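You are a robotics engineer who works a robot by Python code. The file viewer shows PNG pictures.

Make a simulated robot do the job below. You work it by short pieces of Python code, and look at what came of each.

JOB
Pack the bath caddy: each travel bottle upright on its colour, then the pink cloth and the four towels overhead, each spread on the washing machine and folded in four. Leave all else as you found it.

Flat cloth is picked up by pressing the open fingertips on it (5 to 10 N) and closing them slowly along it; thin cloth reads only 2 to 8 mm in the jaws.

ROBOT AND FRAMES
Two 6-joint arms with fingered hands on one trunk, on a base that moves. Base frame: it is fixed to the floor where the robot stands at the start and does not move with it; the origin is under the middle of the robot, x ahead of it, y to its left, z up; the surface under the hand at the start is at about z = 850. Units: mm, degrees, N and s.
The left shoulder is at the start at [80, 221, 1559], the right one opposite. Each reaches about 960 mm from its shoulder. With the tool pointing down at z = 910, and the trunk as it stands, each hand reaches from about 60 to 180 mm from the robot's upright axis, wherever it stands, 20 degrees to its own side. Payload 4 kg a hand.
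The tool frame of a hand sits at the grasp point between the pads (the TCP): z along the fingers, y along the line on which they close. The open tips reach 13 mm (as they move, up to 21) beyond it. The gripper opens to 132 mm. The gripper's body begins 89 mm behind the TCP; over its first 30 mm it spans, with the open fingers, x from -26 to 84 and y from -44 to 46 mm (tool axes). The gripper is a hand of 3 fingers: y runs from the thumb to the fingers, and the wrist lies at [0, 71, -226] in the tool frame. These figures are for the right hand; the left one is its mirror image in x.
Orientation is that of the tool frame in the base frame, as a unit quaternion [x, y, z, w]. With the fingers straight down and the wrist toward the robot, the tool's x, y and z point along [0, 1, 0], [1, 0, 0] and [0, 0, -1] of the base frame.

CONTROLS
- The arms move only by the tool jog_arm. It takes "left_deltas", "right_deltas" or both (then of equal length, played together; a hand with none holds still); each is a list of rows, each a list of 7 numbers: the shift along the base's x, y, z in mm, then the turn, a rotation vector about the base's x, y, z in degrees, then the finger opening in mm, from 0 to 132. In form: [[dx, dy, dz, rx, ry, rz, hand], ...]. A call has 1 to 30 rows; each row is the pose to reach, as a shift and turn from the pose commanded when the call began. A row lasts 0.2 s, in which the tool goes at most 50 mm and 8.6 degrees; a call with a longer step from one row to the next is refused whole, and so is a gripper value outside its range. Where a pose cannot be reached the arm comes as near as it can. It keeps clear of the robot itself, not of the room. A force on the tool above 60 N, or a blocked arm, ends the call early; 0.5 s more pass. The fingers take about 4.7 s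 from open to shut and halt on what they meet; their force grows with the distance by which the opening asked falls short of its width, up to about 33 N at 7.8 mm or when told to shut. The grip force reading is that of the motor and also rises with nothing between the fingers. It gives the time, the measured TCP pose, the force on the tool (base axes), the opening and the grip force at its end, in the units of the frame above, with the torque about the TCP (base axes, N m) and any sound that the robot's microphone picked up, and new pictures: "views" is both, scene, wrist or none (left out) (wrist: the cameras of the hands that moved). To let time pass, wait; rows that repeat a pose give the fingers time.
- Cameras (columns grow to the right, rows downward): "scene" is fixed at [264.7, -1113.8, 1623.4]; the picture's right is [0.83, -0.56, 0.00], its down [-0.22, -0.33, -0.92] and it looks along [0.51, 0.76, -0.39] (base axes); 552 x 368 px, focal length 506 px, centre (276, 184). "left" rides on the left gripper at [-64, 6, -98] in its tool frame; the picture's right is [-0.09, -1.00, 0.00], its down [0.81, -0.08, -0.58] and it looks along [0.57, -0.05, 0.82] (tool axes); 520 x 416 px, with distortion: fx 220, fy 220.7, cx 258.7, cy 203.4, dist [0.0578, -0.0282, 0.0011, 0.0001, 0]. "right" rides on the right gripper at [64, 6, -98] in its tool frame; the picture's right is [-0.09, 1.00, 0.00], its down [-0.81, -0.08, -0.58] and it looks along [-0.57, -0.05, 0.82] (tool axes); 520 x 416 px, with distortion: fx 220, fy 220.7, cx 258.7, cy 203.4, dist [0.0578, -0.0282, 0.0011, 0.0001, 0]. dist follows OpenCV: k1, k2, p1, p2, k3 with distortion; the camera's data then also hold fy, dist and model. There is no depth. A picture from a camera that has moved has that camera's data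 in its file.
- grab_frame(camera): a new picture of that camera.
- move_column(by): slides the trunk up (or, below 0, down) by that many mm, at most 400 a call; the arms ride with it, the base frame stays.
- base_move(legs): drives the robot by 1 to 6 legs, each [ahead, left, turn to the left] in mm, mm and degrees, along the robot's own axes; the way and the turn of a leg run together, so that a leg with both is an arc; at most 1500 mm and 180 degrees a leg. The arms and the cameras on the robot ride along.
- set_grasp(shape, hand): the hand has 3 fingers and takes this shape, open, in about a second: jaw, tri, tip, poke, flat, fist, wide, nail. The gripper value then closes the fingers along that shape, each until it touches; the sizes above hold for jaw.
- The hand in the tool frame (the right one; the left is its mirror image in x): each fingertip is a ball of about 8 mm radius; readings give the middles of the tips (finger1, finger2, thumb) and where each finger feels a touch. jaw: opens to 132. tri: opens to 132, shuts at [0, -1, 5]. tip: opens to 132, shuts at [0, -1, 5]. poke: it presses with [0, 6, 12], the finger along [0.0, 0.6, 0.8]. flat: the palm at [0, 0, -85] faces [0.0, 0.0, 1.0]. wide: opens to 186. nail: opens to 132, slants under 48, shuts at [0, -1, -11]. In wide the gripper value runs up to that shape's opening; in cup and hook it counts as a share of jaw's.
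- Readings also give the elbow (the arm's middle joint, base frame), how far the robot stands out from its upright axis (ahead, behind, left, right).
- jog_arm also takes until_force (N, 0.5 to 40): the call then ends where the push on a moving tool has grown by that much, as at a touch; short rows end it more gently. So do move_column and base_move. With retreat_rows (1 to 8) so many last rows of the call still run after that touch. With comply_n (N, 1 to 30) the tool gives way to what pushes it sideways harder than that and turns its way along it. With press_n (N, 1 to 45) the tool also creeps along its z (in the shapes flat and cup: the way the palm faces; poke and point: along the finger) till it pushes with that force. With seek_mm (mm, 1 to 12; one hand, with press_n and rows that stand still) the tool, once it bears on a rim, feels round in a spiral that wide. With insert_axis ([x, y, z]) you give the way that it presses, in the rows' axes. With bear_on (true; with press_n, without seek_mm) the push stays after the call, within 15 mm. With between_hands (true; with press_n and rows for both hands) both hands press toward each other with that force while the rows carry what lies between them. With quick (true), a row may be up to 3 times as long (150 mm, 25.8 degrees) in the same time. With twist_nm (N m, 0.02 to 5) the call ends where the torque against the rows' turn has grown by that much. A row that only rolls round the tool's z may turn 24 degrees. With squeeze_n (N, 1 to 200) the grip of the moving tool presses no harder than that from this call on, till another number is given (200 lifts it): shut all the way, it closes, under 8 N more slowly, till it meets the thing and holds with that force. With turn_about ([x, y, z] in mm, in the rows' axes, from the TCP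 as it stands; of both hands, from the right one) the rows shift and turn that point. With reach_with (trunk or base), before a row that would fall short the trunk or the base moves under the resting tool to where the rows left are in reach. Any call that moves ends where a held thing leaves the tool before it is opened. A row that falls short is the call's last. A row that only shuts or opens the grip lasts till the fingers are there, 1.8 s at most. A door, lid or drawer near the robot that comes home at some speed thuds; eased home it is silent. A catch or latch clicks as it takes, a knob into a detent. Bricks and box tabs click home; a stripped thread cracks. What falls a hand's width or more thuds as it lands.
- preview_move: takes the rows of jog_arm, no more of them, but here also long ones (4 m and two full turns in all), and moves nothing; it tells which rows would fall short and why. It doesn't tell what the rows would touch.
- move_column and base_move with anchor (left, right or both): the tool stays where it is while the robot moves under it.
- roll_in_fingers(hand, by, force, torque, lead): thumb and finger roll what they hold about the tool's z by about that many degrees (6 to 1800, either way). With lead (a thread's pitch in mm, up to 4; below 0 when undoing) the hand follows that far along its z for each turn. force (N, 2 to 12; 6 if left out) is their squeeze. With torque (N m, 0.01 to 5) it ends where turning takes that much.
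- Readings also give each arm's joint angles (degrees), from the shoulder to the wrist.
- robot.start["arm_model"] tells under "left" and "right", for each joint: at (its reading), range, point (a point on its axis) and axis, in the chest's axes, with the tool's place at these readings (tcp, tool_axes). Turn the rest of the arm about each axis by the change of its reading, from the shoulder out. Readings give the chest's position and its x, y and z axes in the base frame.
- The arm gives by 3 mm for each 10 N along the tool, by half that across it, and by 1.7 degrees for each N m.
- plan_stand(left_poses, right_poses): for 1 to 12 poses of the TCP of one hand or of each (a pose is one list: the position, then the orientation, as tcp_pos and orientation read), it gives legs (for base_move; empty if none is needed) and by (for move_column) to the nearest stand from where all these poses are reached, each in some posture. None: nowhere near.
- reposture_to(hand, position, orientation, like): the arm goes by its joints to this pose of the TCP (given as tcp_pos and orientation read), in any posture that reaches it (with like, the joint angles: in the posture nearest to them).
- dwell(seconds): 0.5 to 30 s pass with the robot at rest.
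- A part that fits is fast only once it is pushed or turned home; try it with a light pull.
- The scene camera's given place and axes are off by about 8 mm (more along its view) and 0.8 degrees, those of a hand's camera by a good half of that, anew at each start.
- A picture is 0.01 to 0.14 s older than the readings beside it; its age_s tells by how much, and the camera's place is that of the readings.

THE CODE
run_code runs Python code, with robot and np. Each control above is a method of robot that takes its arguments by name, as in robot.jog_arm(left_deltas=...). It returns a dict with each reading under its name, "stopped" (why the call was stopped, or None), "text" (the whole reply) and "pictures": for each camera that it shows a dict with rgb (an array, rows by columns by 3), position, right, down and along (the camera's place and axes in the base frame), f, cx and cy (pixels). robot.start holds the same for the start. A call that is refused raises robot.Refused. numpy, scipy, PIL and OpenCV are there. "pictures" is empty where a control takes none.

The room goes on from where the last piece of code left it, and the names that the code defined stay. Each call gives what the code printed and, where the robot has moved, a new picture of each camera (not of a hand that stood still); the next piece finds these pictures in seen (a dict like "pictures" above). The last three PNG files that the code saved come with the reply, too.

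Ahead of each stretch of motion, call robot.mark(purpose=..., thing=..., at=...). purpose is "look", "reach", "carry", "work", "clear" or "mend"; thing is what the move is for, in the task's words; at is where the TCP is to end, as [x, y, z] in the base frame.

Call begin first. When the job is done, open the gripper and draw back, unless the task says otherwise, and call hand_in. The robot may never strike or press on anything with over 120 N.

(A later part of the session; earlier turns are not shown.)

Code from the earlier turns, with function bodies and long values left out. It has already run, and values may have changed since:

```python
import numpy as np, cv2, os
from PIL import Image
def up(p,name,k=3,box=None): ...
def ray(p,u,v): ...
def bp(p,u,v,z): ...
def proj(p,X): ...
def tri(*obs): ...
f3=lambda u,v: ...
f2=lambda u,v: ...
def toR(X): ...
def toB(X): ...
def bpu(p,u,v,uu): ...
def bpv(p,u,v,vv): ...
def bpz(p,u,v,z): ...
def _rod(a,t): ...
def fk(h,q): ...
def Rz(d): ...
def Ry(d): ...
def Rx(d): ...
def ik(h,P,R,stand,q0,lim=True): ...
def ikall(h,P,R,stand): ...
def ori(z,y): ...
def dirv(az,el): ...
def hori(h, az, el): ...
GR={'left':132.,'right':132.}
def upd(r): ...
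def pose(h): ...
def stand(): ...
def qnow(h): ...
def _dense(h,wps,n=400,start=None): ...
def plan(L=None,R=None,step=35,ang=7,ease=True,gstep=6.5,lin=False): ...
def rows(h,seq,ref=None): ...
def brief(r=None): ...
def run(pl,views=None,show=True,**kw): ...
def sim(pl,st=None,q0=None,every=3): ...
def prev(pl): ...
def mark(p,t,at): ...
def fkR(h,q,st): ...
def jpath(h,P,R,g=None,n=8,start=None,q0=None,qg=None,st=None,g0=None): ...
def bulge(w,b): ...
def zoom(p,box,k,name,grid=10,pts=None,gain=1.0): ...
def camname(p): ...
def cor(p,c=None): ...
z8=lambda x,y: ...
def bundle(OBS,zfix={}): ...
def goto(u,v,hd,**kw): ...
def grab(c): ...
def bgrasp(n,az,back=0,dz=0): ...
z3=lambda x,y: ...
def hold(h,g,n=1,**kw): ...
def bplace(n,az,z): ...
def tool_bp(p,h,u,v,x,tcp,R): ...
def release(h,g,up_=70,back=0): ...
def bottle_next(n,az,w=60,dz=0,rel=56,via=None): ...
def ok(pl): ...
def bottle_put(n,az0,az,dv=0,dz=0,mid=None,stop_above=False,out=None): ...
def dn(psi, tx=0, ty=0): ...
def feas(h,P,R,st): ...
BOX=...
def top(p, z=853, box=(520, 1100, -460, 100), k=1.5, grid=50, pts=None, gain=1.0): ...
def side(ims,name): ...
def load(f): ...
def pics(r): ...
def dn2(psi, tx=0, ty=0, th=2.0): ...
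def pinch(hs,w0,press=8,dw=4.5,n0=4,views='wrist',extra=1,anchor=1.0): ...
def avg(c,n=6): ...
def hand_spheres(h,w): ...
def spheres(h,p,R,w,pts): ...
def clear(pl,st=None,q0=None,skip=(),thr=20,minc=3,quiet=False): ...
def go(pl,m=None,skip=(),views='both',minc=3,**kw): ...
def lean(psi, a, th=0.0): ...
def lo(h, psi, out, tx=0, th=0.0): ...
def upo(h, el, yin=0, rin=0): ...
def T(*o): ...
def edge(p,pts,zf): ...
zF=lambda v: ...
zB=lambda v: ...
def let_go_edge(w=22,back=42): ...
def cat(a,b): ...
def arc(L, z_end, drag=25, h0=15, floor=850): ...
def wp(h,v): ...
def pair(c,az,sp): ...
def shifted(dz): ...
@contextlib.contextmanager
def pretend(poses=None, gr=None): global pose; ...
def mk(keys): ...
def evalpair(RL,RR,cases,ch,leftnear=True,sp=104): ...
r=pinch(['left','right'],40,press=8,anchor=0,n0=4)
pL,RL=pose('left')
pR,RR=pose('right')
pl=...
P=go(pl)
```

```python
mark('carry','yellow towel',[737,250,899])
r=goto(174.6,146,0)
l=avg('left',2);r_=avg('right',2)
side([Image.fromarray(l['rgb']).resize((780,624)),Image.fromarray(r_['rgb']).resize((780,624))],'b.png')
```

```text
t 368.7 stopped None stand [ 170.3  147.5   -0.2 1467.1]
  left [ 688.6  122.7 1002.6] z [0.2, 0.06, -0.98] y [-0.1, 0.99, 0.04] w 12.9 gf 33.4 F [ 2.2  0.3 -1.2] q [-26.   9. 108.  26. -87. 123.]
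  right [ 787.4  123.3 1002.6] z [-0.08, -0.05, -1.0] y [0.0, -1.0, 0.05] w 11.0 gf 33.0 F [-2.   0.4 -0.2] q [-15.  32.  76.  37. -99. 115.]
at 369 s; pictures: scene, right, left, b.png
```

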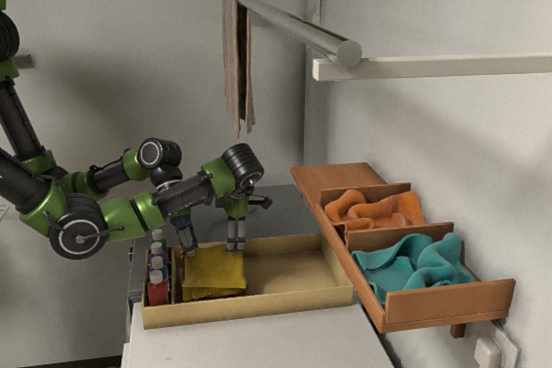

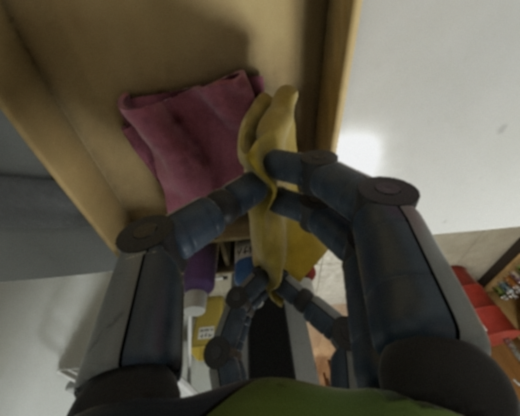

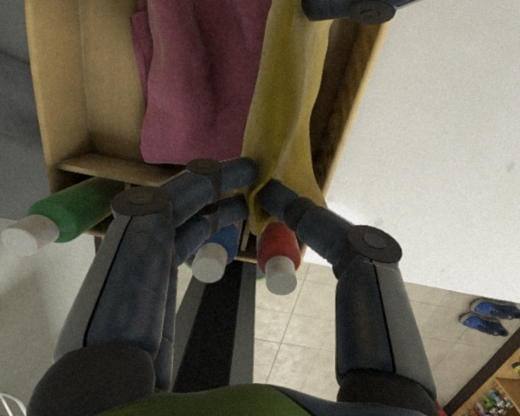

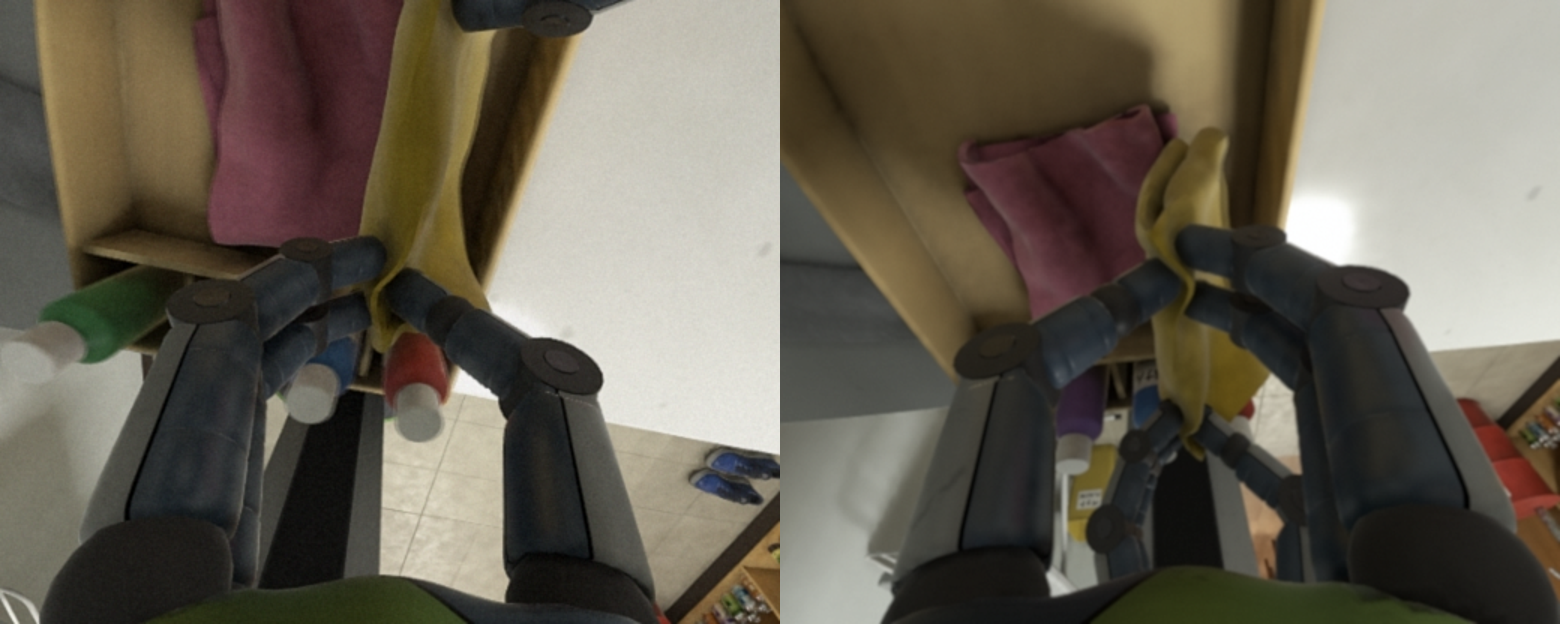

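```python
s=avg('scene',4)
zoom(s,(150,210,280,320),8,'a.png',grid=10,gain=1.3)
for px in ((245,292),(190,301),(244,255)): print(px,bpv(cor(s),*px,110))
```

```text
(245, 292) [812.2 110.  881.2]
(190, 301) [678.  110.  873.2]
(244, 255) [812.1 110.  986.8]
at 370 s; pictures: a.png
```

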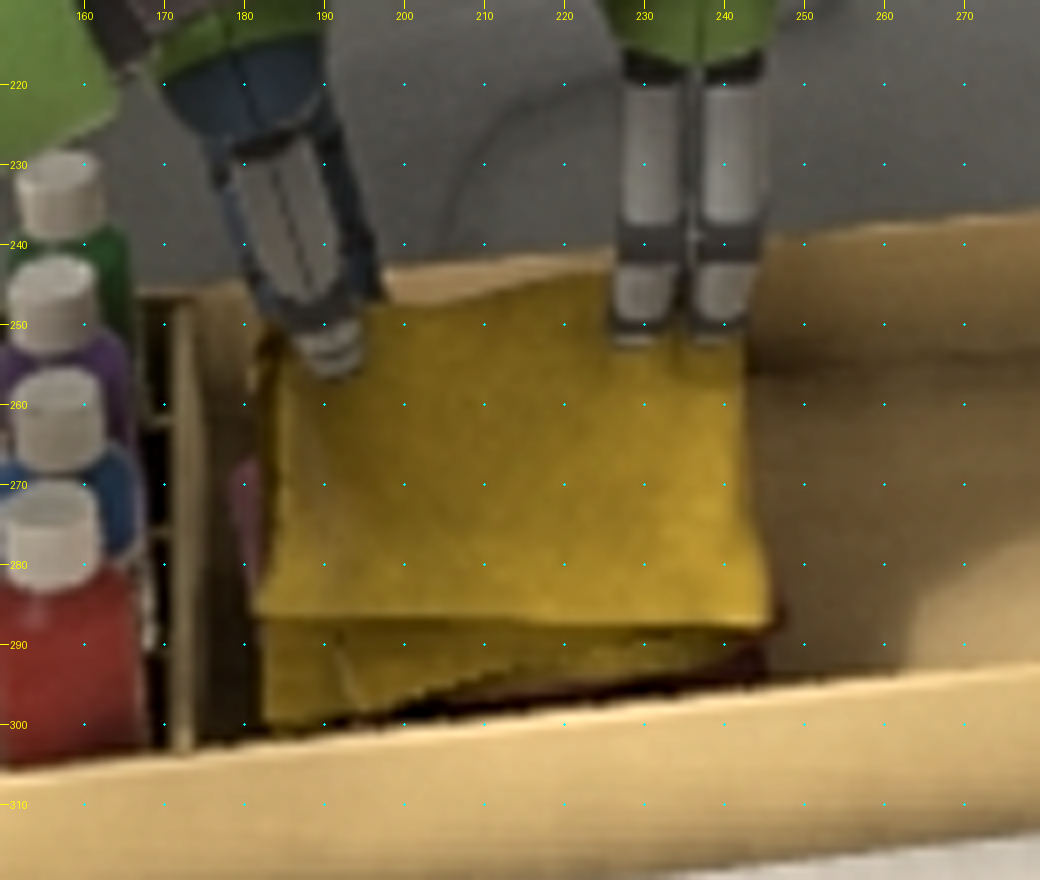

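```python
pL,RL=pose('left');pR,RR=pose('right')
pts=[(158,993),(194,968),(226,935),(252,901)]
pl=plan(L=[([690,v,z],RL,0) for v,z in pts],R=[([788,v,z],RR,0) for v,z in pts],step=20)
P=go(pl,skip=('pink',))
if P: side([Image.fromarray(P['left']['rgb']).resize((780,624)),Image.fromarray(P['right']['rgb']).resize((780,624))],'b.png');zoom(P['scene'],(150,210,280,320),8,'a.png',grid=10,gain=1.3)
```

```text
left 10 rows ikerr 0.0 qmin [-25.   1. 100.  27. -88. 101.] qmax [ -8.  10. 108.  34. -82. 122.] maxdq 3.0
right 10 rows ikerr 0.0 qmin [-26.  33.  37.  36. -97. 108.] qmax [-15.  44.  72.  37. -71. 115.] maxdq 7.0
arm-arm 11 row 2
{('left', 'bottles'): (19, 'row', 8, 'sph', 9)} GOOD
t 372.3 stopped None stand [ 170.3  147.9   -0.2 1467.2]
  left [690.2 255.2 901.3] z [0.2, 0.05, -0.98] y [-0.1, 0.99, 0.03] w 12.9 gf 33.0 F [ 1.7 -0.7  0.9] q [ -8.   0. 101.  35. -82. 100.]
  right [787.7 254.8 901.4] z [-0.08, -0.06, -0.99] y [0.01, -1.0, 0.06] w 11.0 gf 33.4 F [-1.2 -0.3  1.4] q [-26.  42.  40.  36. -72. 109.]
   | left joints allow a turn about the tool's z of: [50.0, -60.0]
   | right joints allow a turn about the tool's z of: [50.0, -20.0]
at 372 s; pictures: scene, right, left, b.png, a.png
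```

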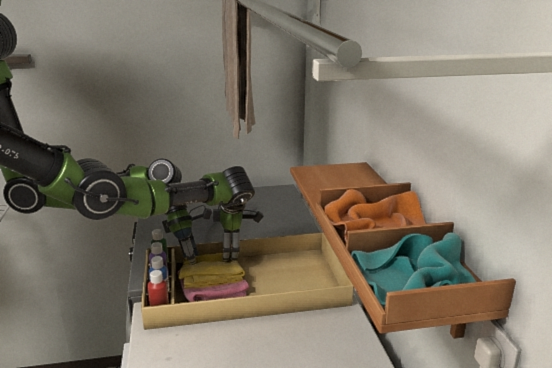

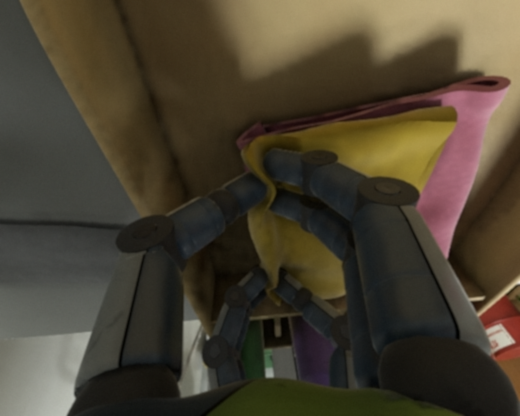

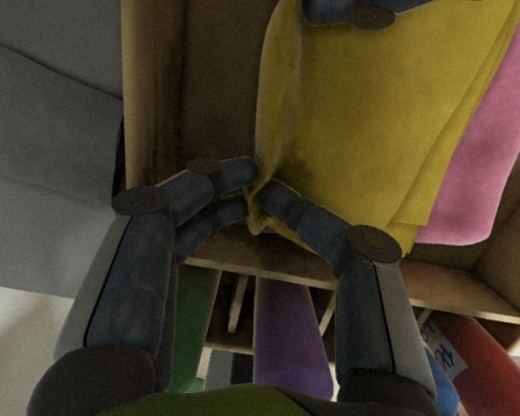

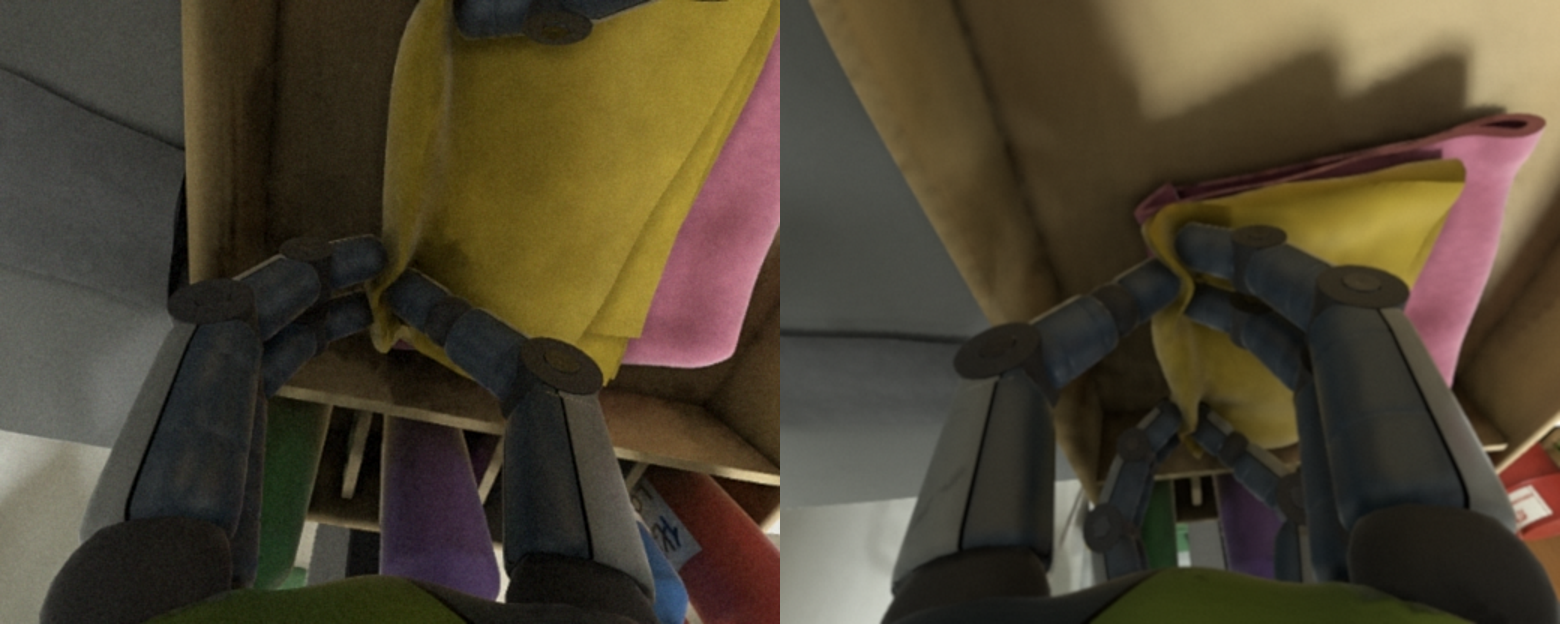

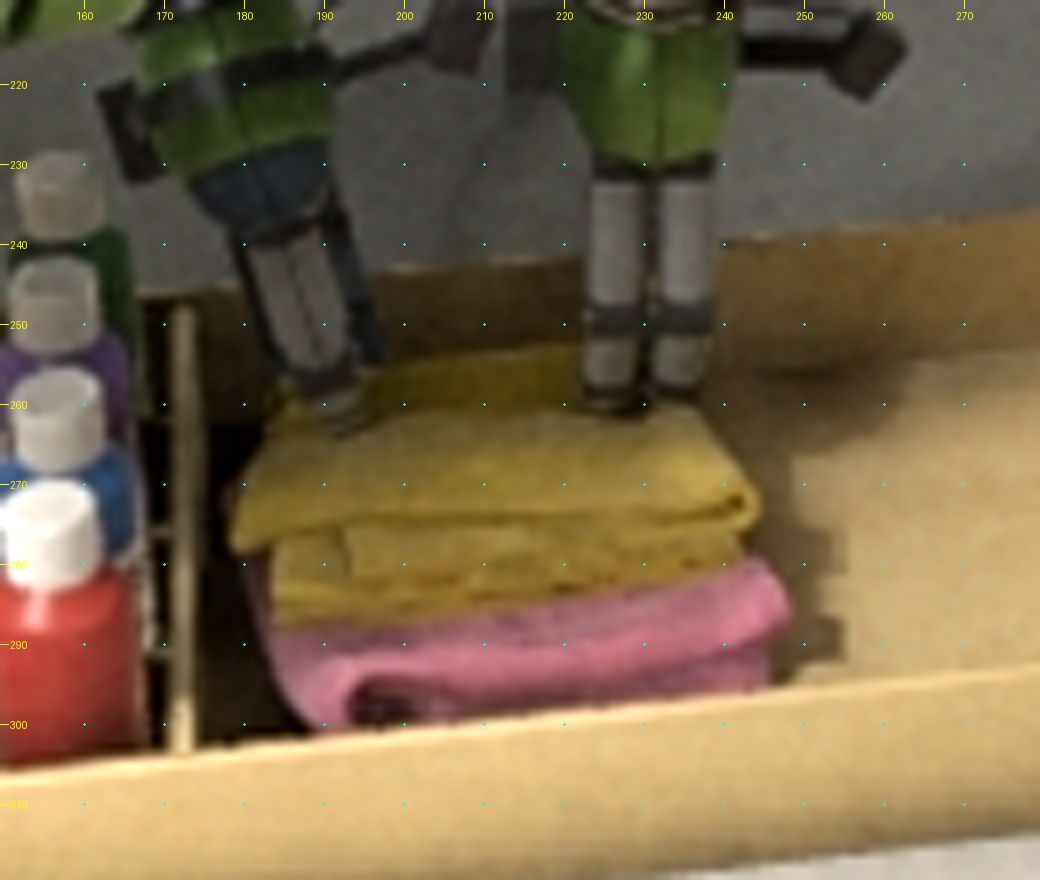

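```python
pL,RL=pose('left');pR,RR=pose('right')
Lw=[(pL+[0,-2,0],RL,24),(pL+[0,-4,12],RL,32),(pL+[-2,-20,50],RL,36),([680,190,985],RL,44)]
Rw=[(pR+[0,-2,0],RR,24),(pR+[0,-4,12],RR,32),(pR+[2,-24,50],RR,36),([795,165,985],RR,44)]
GR['left']=GR['right']=10
pl=plan(L=Lw,R=Rw,step=26)
P=go(pl,('clear','yellow towel',[737,180,985]),skip=('pink',))
if P: side([top(P['left'],box=(600,880,40,330),k=2.5,z=895),top(P['right'],box=(600,880,40,330),k=2.5,z=895)],'b.png');zoom(avg('scene',4),(150,210,280,320),8,'a.png',grid=10,gain=1.3)
```

```text
left 9 rows ikerr 0.0 qmin [-18.   1. 100.  30. -89. 100.] qmax [ -8.   5. 110.  35. -82. 115.] maxdq 3.0
right 9 rows ikerr 0.0 qmin [-26.  36.  36.  35. -92. 108.] qmax [-18.  44.  65.  37. -70. 114.] maxdq 8.0
arm-arm 11 row 0
{('left', 'cadL'): (16, 'row', 2, 'sph', 1), ('left', 'bottles'): (19, 'row', 0, 'sph', 9)} GOOD
t 376.6 stopped None stand [ 170.2  147.9   -0.2 1467.1]
  left [679.5 189.2 985. ] z [0.2, 0.05, -0.98] y [-0.1, 0.99, 0.03] w 42.9 gf 0.0 F [ 0.1  0.2 -1.1] q [-18.   4. 112.  30. -89. 116.]
  right [795.  164.  984.9] z [-0.08, -0.05, -1.0] y [0.01, -1.0, 0.05] w 42.4 gf 0.0 F [0.8 0.6 0.2] q [-18.  34.  68.  36. -93. 114.]
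   | left joints allow a turn about the tool's z of: [40.0, -50.0]
   | right joints allow a turn about the tool's z of: [60.0, -50.0]
at 377 s; pictures: scene, right, left, b.png, a.png
```

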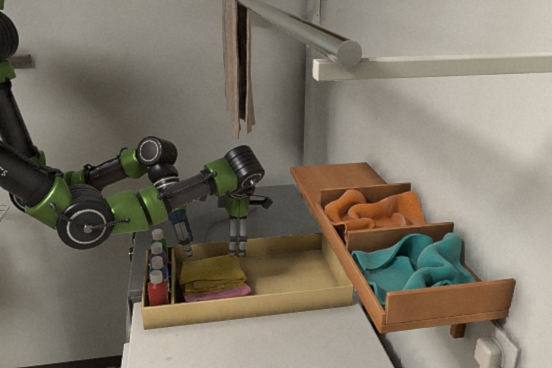

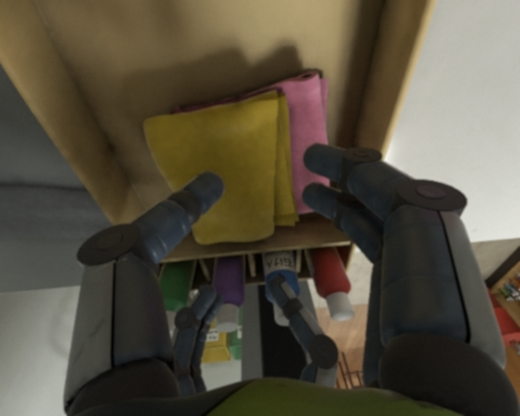

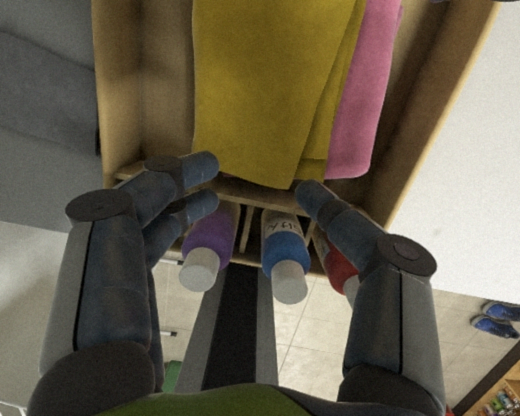

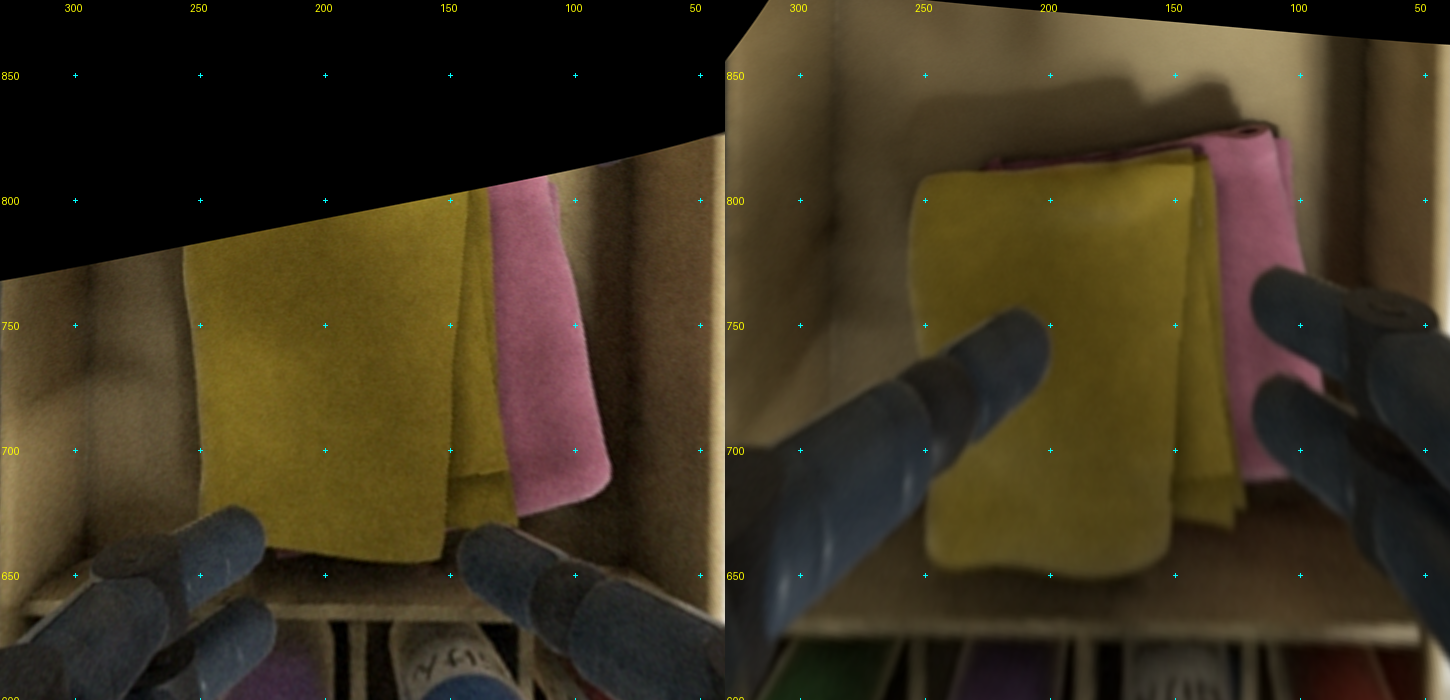

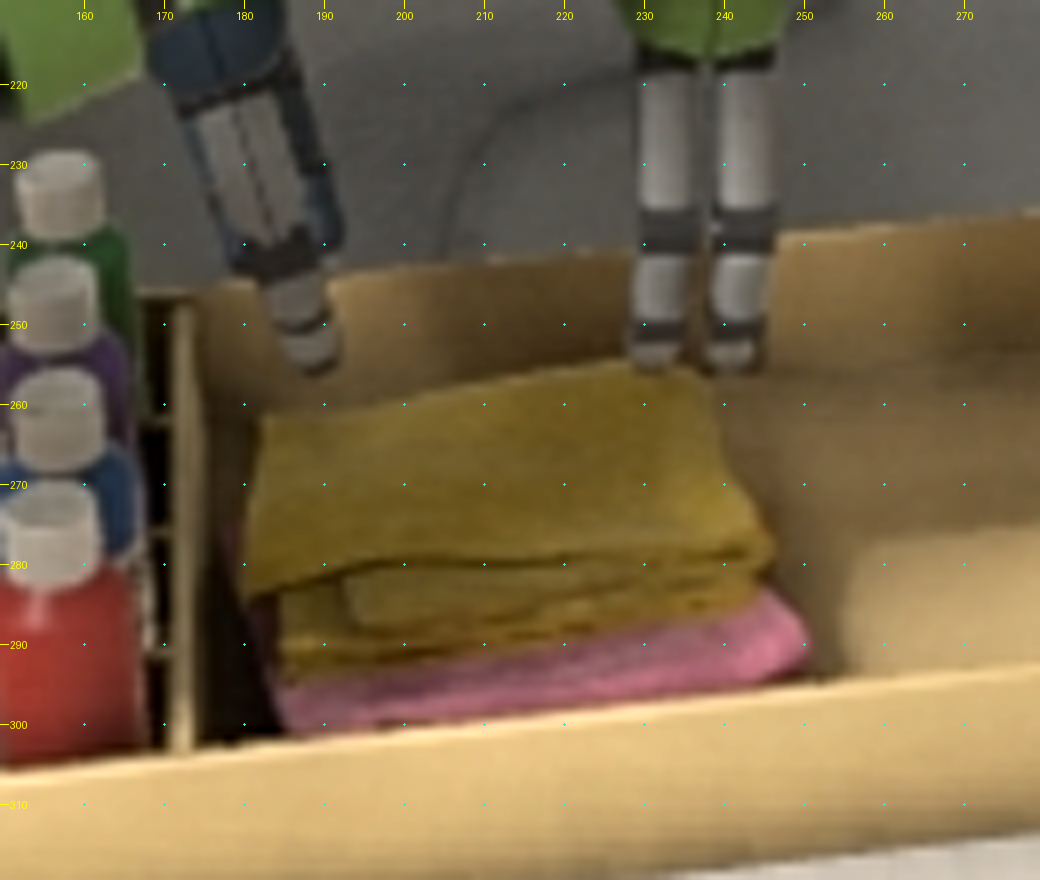

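```python
BOX.pop('pink',None);BOX['stack']=([652,90,850],[828,258,905])
s=avg('scene',10);S_bins=s
zoom(s,(315,175,445,255),10,'a.png',grid=10,gain=1.15)
zoom(s,(345,220,490,320),9,'b.png',grid=10,gain=1.15)
l=avg('left',2);r_=avg('right',2)
print(T((l,290,190),(r_,273,234),(s,180,283)))
```

```text
(array([657.5, 153.2, 897.1]), [1.2, 1.9, 1.3])
at 377 s; pictures: a.png, b.png
```

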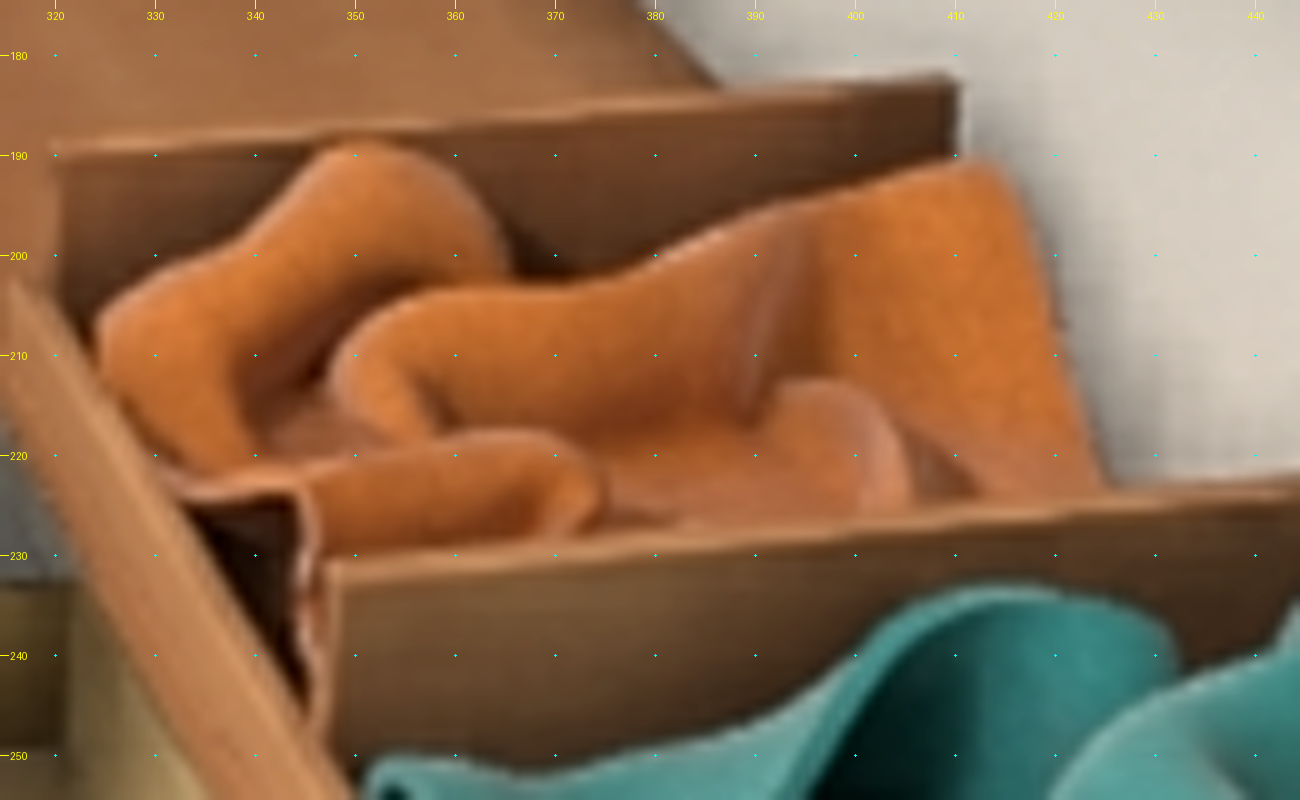

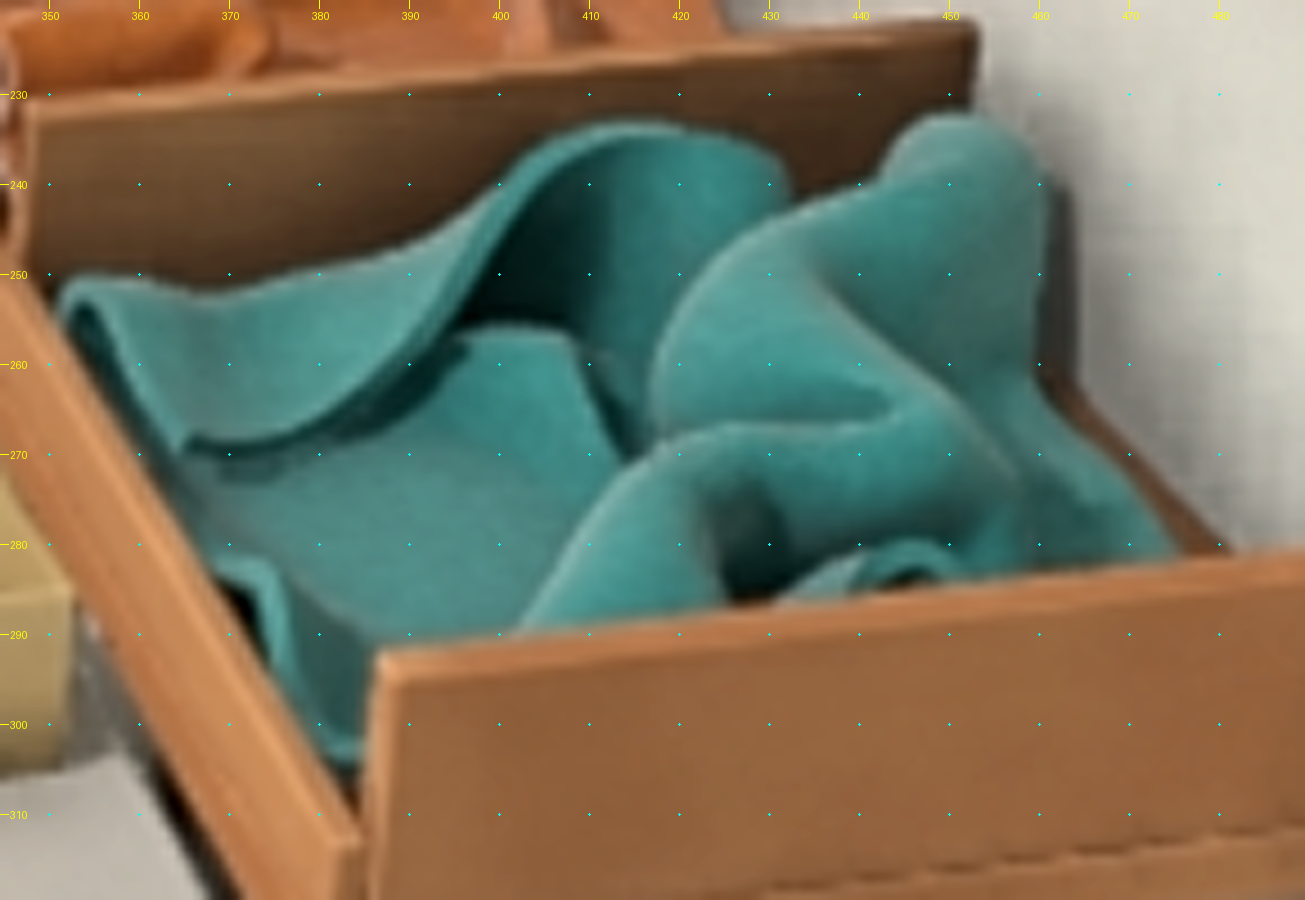

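```python
st2=(174,-125,0,stand()[3]);dv=np.array([174-stand()[0],-125-stand()[1],0])
ps={h:(pose(h)[0]+dv,pose(h)[1]) for h in ('left','right')}
def view_way():
    Lw=[([700,-50,1080],dn2(92,25,0,th=0),46),([790,-45,1220],dn2(90,45,0,th=0),46),([890,-50,1270],dn2(90,55,0,th=0),46)]
    Rw=[([780,-170,1080],dn2(-90,20,0,th=0),46),([820,-205,1220],dn2(-90,45,0,th=0),46),([890,-205,1270],dn2(-90,55,0,th=0),46)]
    return plan(L=Lw,R=Rw,step=40)
with pretend(ps):
    pl=view_way();print(clear(pl,st=st2,q0={h:qnow(h) for h in pl}))
```

```text
left 12 rows ikerr 0.0 qmin [-17.   3. 112.  31. -96.  92.] qmax [ -9.  29. 129.  34. -84. 114.] maxdq 5.0
right 12 rows ikerr 0.0 qmin [-17.  18.  75.  33. -95.  92.] qmax [ -9.  31. 120.  36. -84. 114.] maxdq 13.0
arm-arm 24 row 0
{} GOOD
True
at 377 s; pictures: none, as the robot has not moved
```

```python
mark('reach','orange towel',[960,-125,1200])
r=goto(174,-125,0)
P=go(view_way())
l=avg('left',4);r_=avg('right',4);V1=(l,r_)
side([top(l,box=(900,1160,-420,0),k=1.9,z=1185),top(r_,box=(900,1160,-420,0),k=1.9,z=1185)],'b.png')
side([Image.fromarray(l['rgb'][:260]).resize((1040,520),Image.BICUBIC)],'a.png');side([Image.fromarray(r_['rgb'][:260]).resize((1040,520),Image.BICUBIC)],'c.png')
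```

```text
t 379.1 stopped None stand [ 181.7 -133.6   -0.1 1467.1]
  left [683.1 -88.7 985.2] z [0.2, 0.05, -0.98] y [-0.1, 0.99, 0.03] w 42.9 gf 0.1 F [ 0.1  0.2 -1.1] q [-18.   4. 112.  30. -89. 116.]
  right [ 798.7 -113.9  985. ] z [-0.08, -0.05, -1.0] y [0.01, -1.0, 0.05] w 42.4 gf 0.0 F [ 0.5  0.6 -0.3] q [-18.  34.  68.  36. -93. 114.]
left 12 rows ikerr 0.0 qmin [-16.   2. 114.  31. -96.  92.] qmax [ -8.  27. 130.  34. -85. 114.] maxdq 5.0
right 12 rows ikerr 0.0 qmin [-18.  18.  76.  31. -95.  93.] qmax [-10.  30. 121.  36. -84. 115.] maxdq 12.0
arm-arm 24 row 0
{} GOOD
t 382.2 stopped None stand [ 181.6 -133.6   -0.1 1467.1]
  left [ 889.5  -48.7 1270.4] z [0.82, -0.0, -0.58] y [-0.0, 1.0, -0.0] w 44.6 gf 0.1 F [-0.5 -0.4 -3.2] q [ -9.  28. 114.  33. -85.  93.]
  right [ 889.9 -203.6 1270.2] z [0.82, -0.0, -0.58] y [0.0, -1.0, 0.0] w 43.9 gf 0.0 F [ 0.2  2.  -0.6] q [-10.  28. 114.  32. -84.  93.]
   | left joints allow a turn about the tool's z of: [40.0, -70.0]
   | right joints allow a turn about the tool's z of: [70.0, -50.0]
at 382 s; pictures: scene, right, left, b.png, a.png, c.png
```

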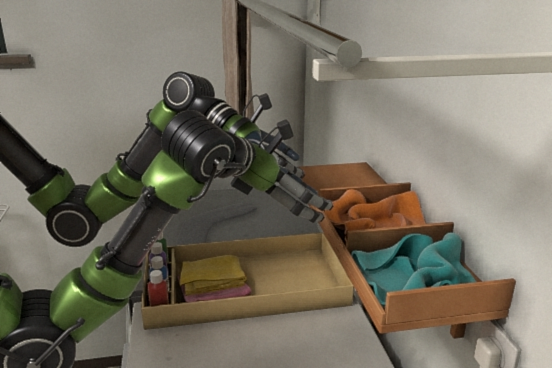

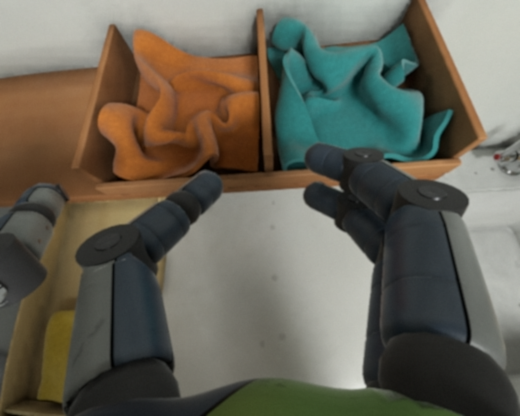

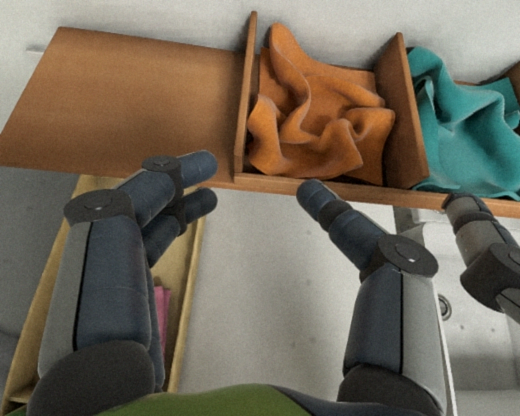

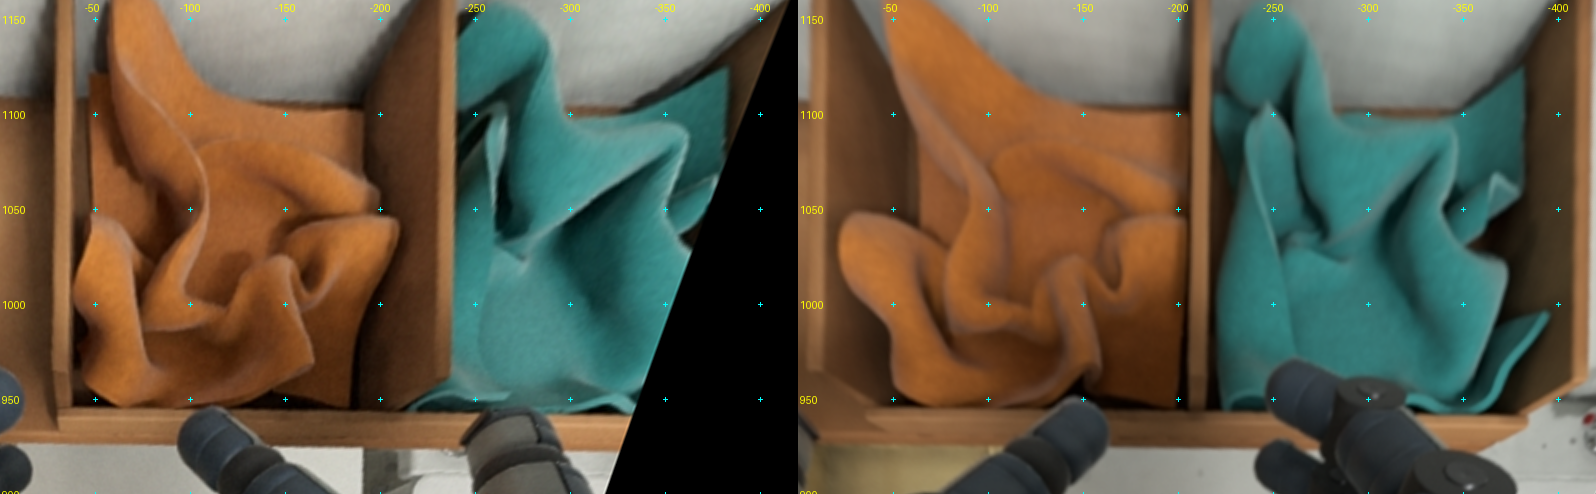

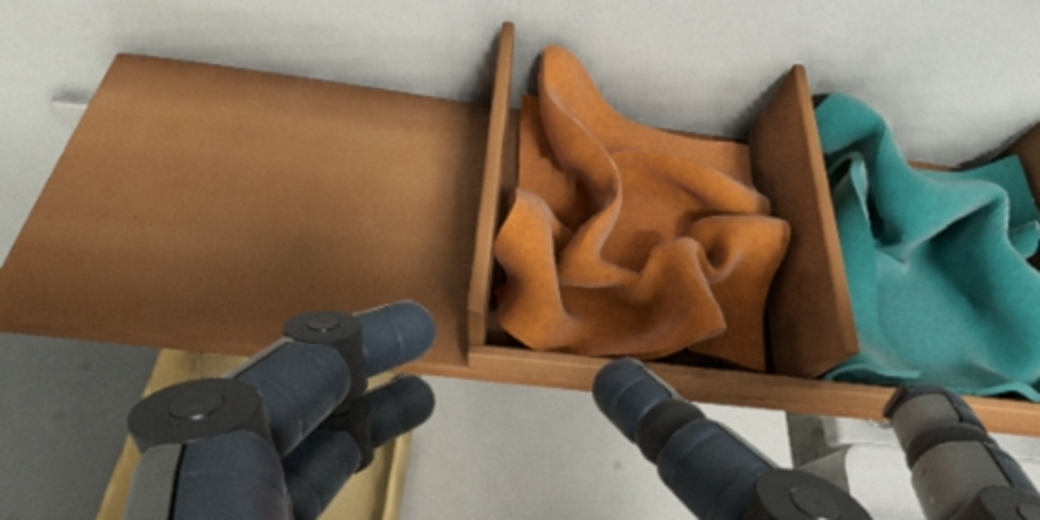

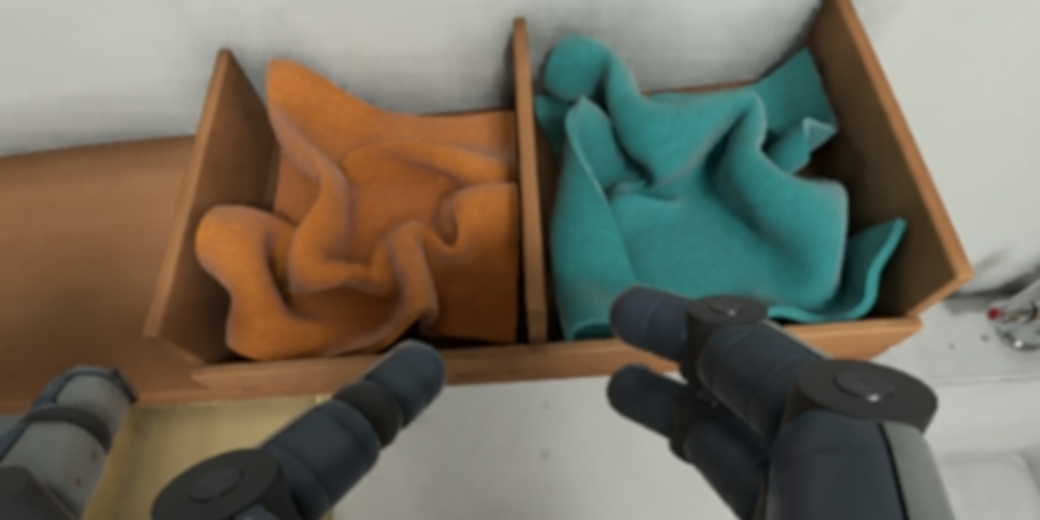

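```python
l=avg('left',8);r_=avg('right',8);V1=(l,r_)
zoom(l,(230,80,410,200),7,'a.png',grid=10,gain=1.4)
zoom(r_,(80,80,280,200),7,'b.png',grid=10,gain=1.4)
zoom(r_,(260,0,480,190),6,'c.png',grid=10,gain=1.3)
```

```text
at 382 s; pictures: a.png, b.png, c.png
```

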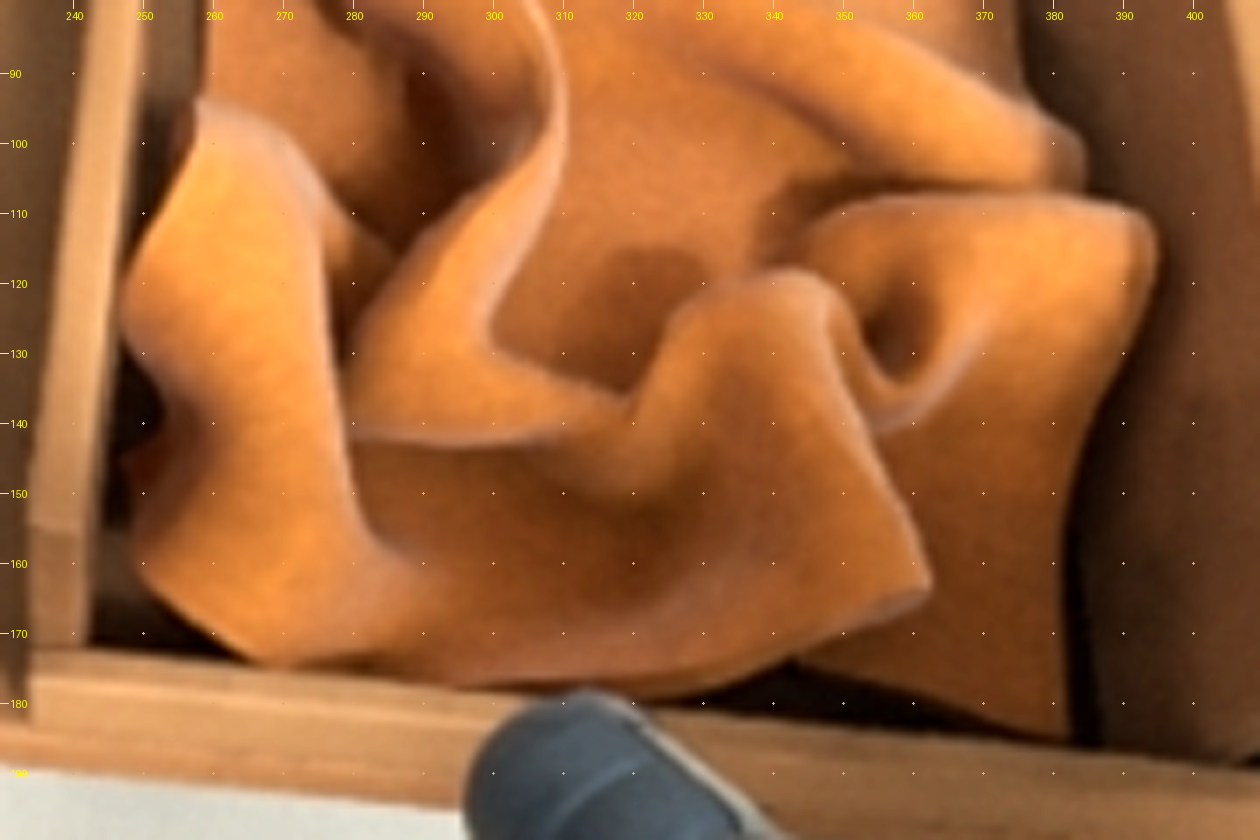

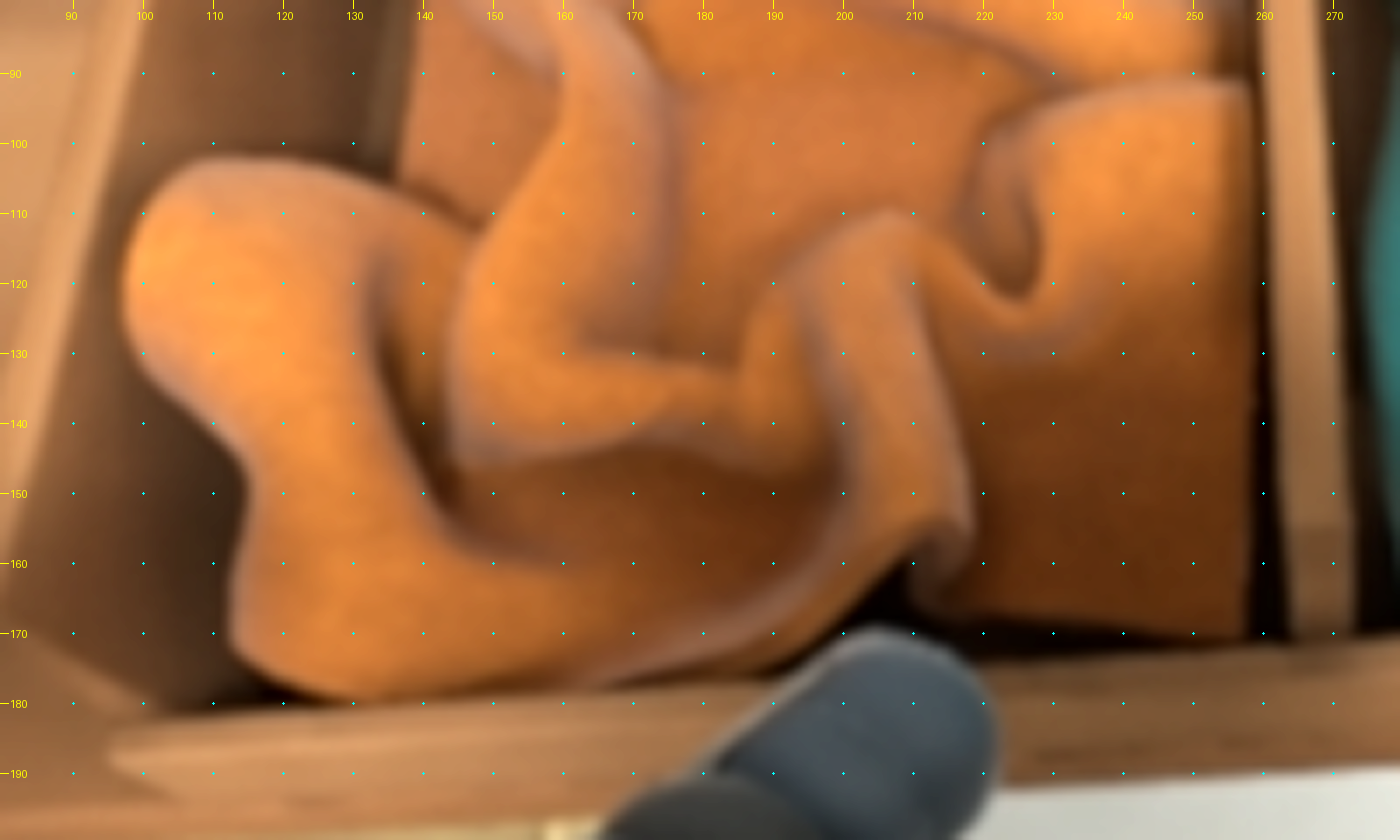

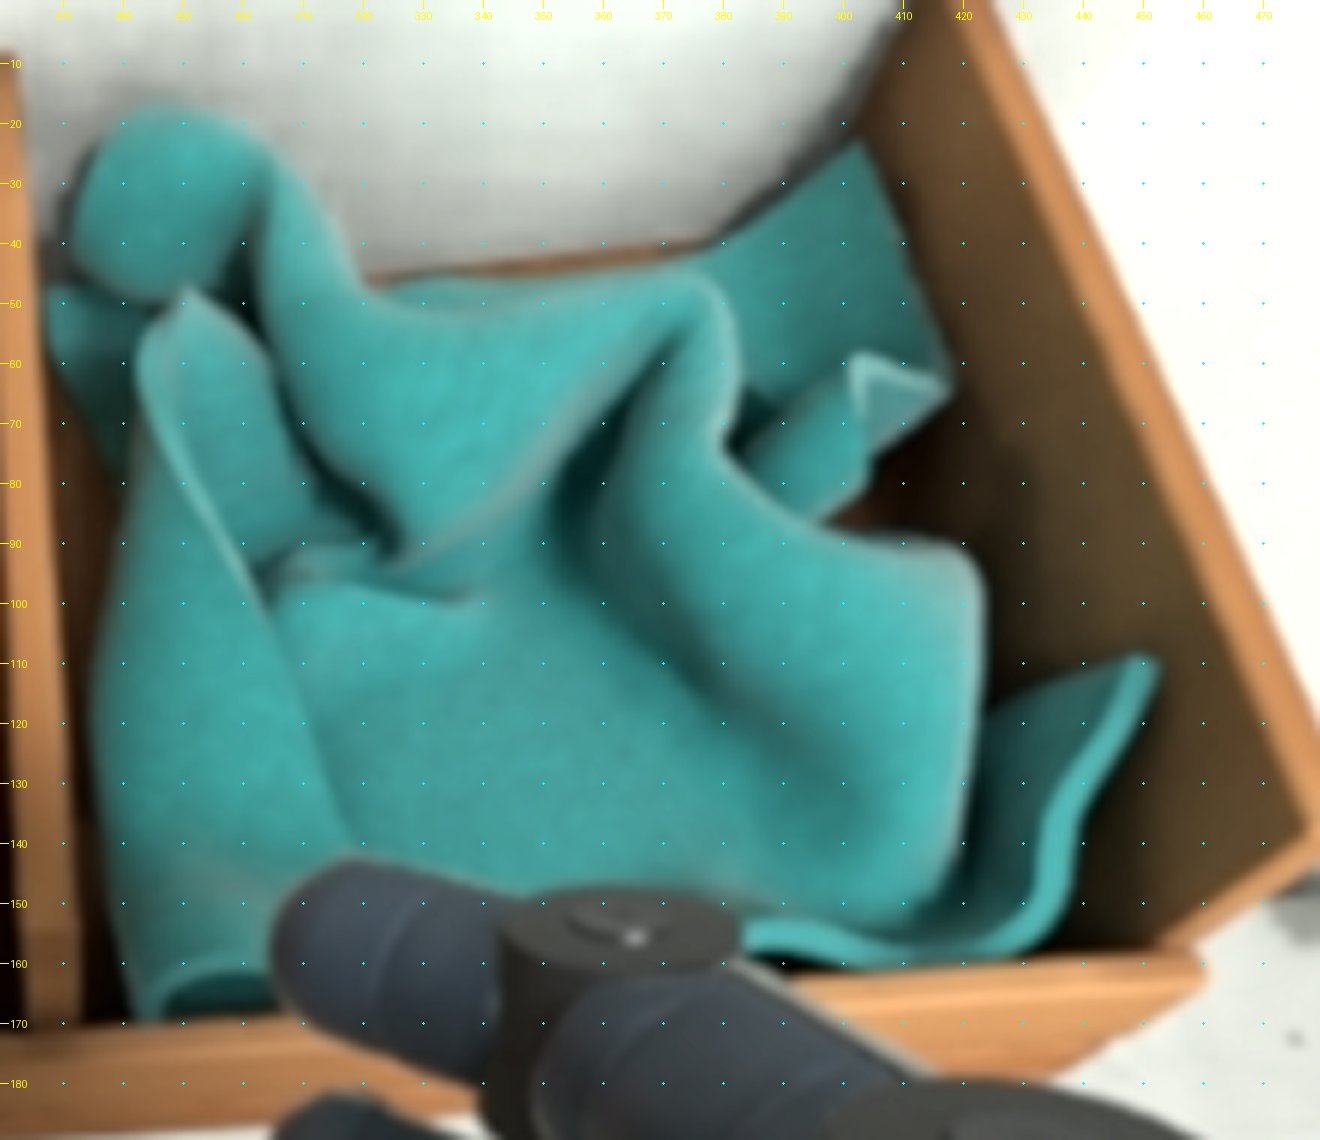

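```python
s=S_bins
print('peak',T((l,361,163),(r_,214,154),(s,344.5,223)))
print('ridge back',T((l,344,120),(r_,206,111),(s,368,218)))
print('corner FR',T((l,382,185),(r_,257.5,170.5)),bpz(cor(r_),257.5,170.5,1163))
print('ridge base',T((l,343,174),(r_,211,166)),bpz(cor(r_),211,166,1163))
print('front edge',T((l,322,179),(r_,181,176)))
print('tip FL',bpz(cor(l),247,145,1163))
print('BL',bpz(cor(l),261,48,1163),'BR',bpz(cor(l),374,72,1163),bpz(cor(r_),257,56,1163))
print('lip inner top',bpz(cor(l),380,185.5,1182),bpz(cor(r_),240,172,1182),'outer',bpz(cor(r_),240,180,1182))
print('div2 front top',T((l,428,177),(r_,268,155)),'div2 left face base',bpz(cor(l),385,170,1161),bpz(cor(l),376,95,1161))
print('right ridge top',T((l,390,112),(r_,255,95)))
print('valley',T((l,356,137),(r_,225,124)))
```

```text
peak (array([ 961.6, -157.1, 1196.4]), [0.9, 1.0, 0.7])
ridge back (array([1012.8, -145.3, 1195.6]), [2.7, 3.7, 2.9])
corner FR (array([ 956.6, -197.8, 1164.3]), [0.2, 0.2]) [ 957.5 -197.7 1163. ]
ridge base (array([ 961.3, -148.6, 1173.5]), [0.3, 0.3]) [ 967.8 -145.5 1163. ]
front edge (array([ 947.3, -121. , 1183.3]), [0.1, 0.1])
tip FL [ 992.9  -40.2 1163. ]
BL [1149.7  -47.9 1163. ] BR [1130.3 -208.  1163. ] [1127.7 -205.5 1163. ]
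lip inner top [ 946.6 -183.1 1182. ] [ 947.2 -180.9 1182. ] outer [ 938.4 -180.7 1182. ]
div2 front top (array([ 945.4, -210.1, 1211.2]), [0.5, 0.5]) div2 left face base [ 978.1 -206.2 1161. ] [1091.6 -207.9 1161. ]
right ridge top (array([1036.6, -200.9, 1189.3]), [0.5, 0.5])
valley (array([1008.9, -165.1, 1178.3]), [1.2, 1.2])
at 382 s; pictures: none, as the robot has not moved
```

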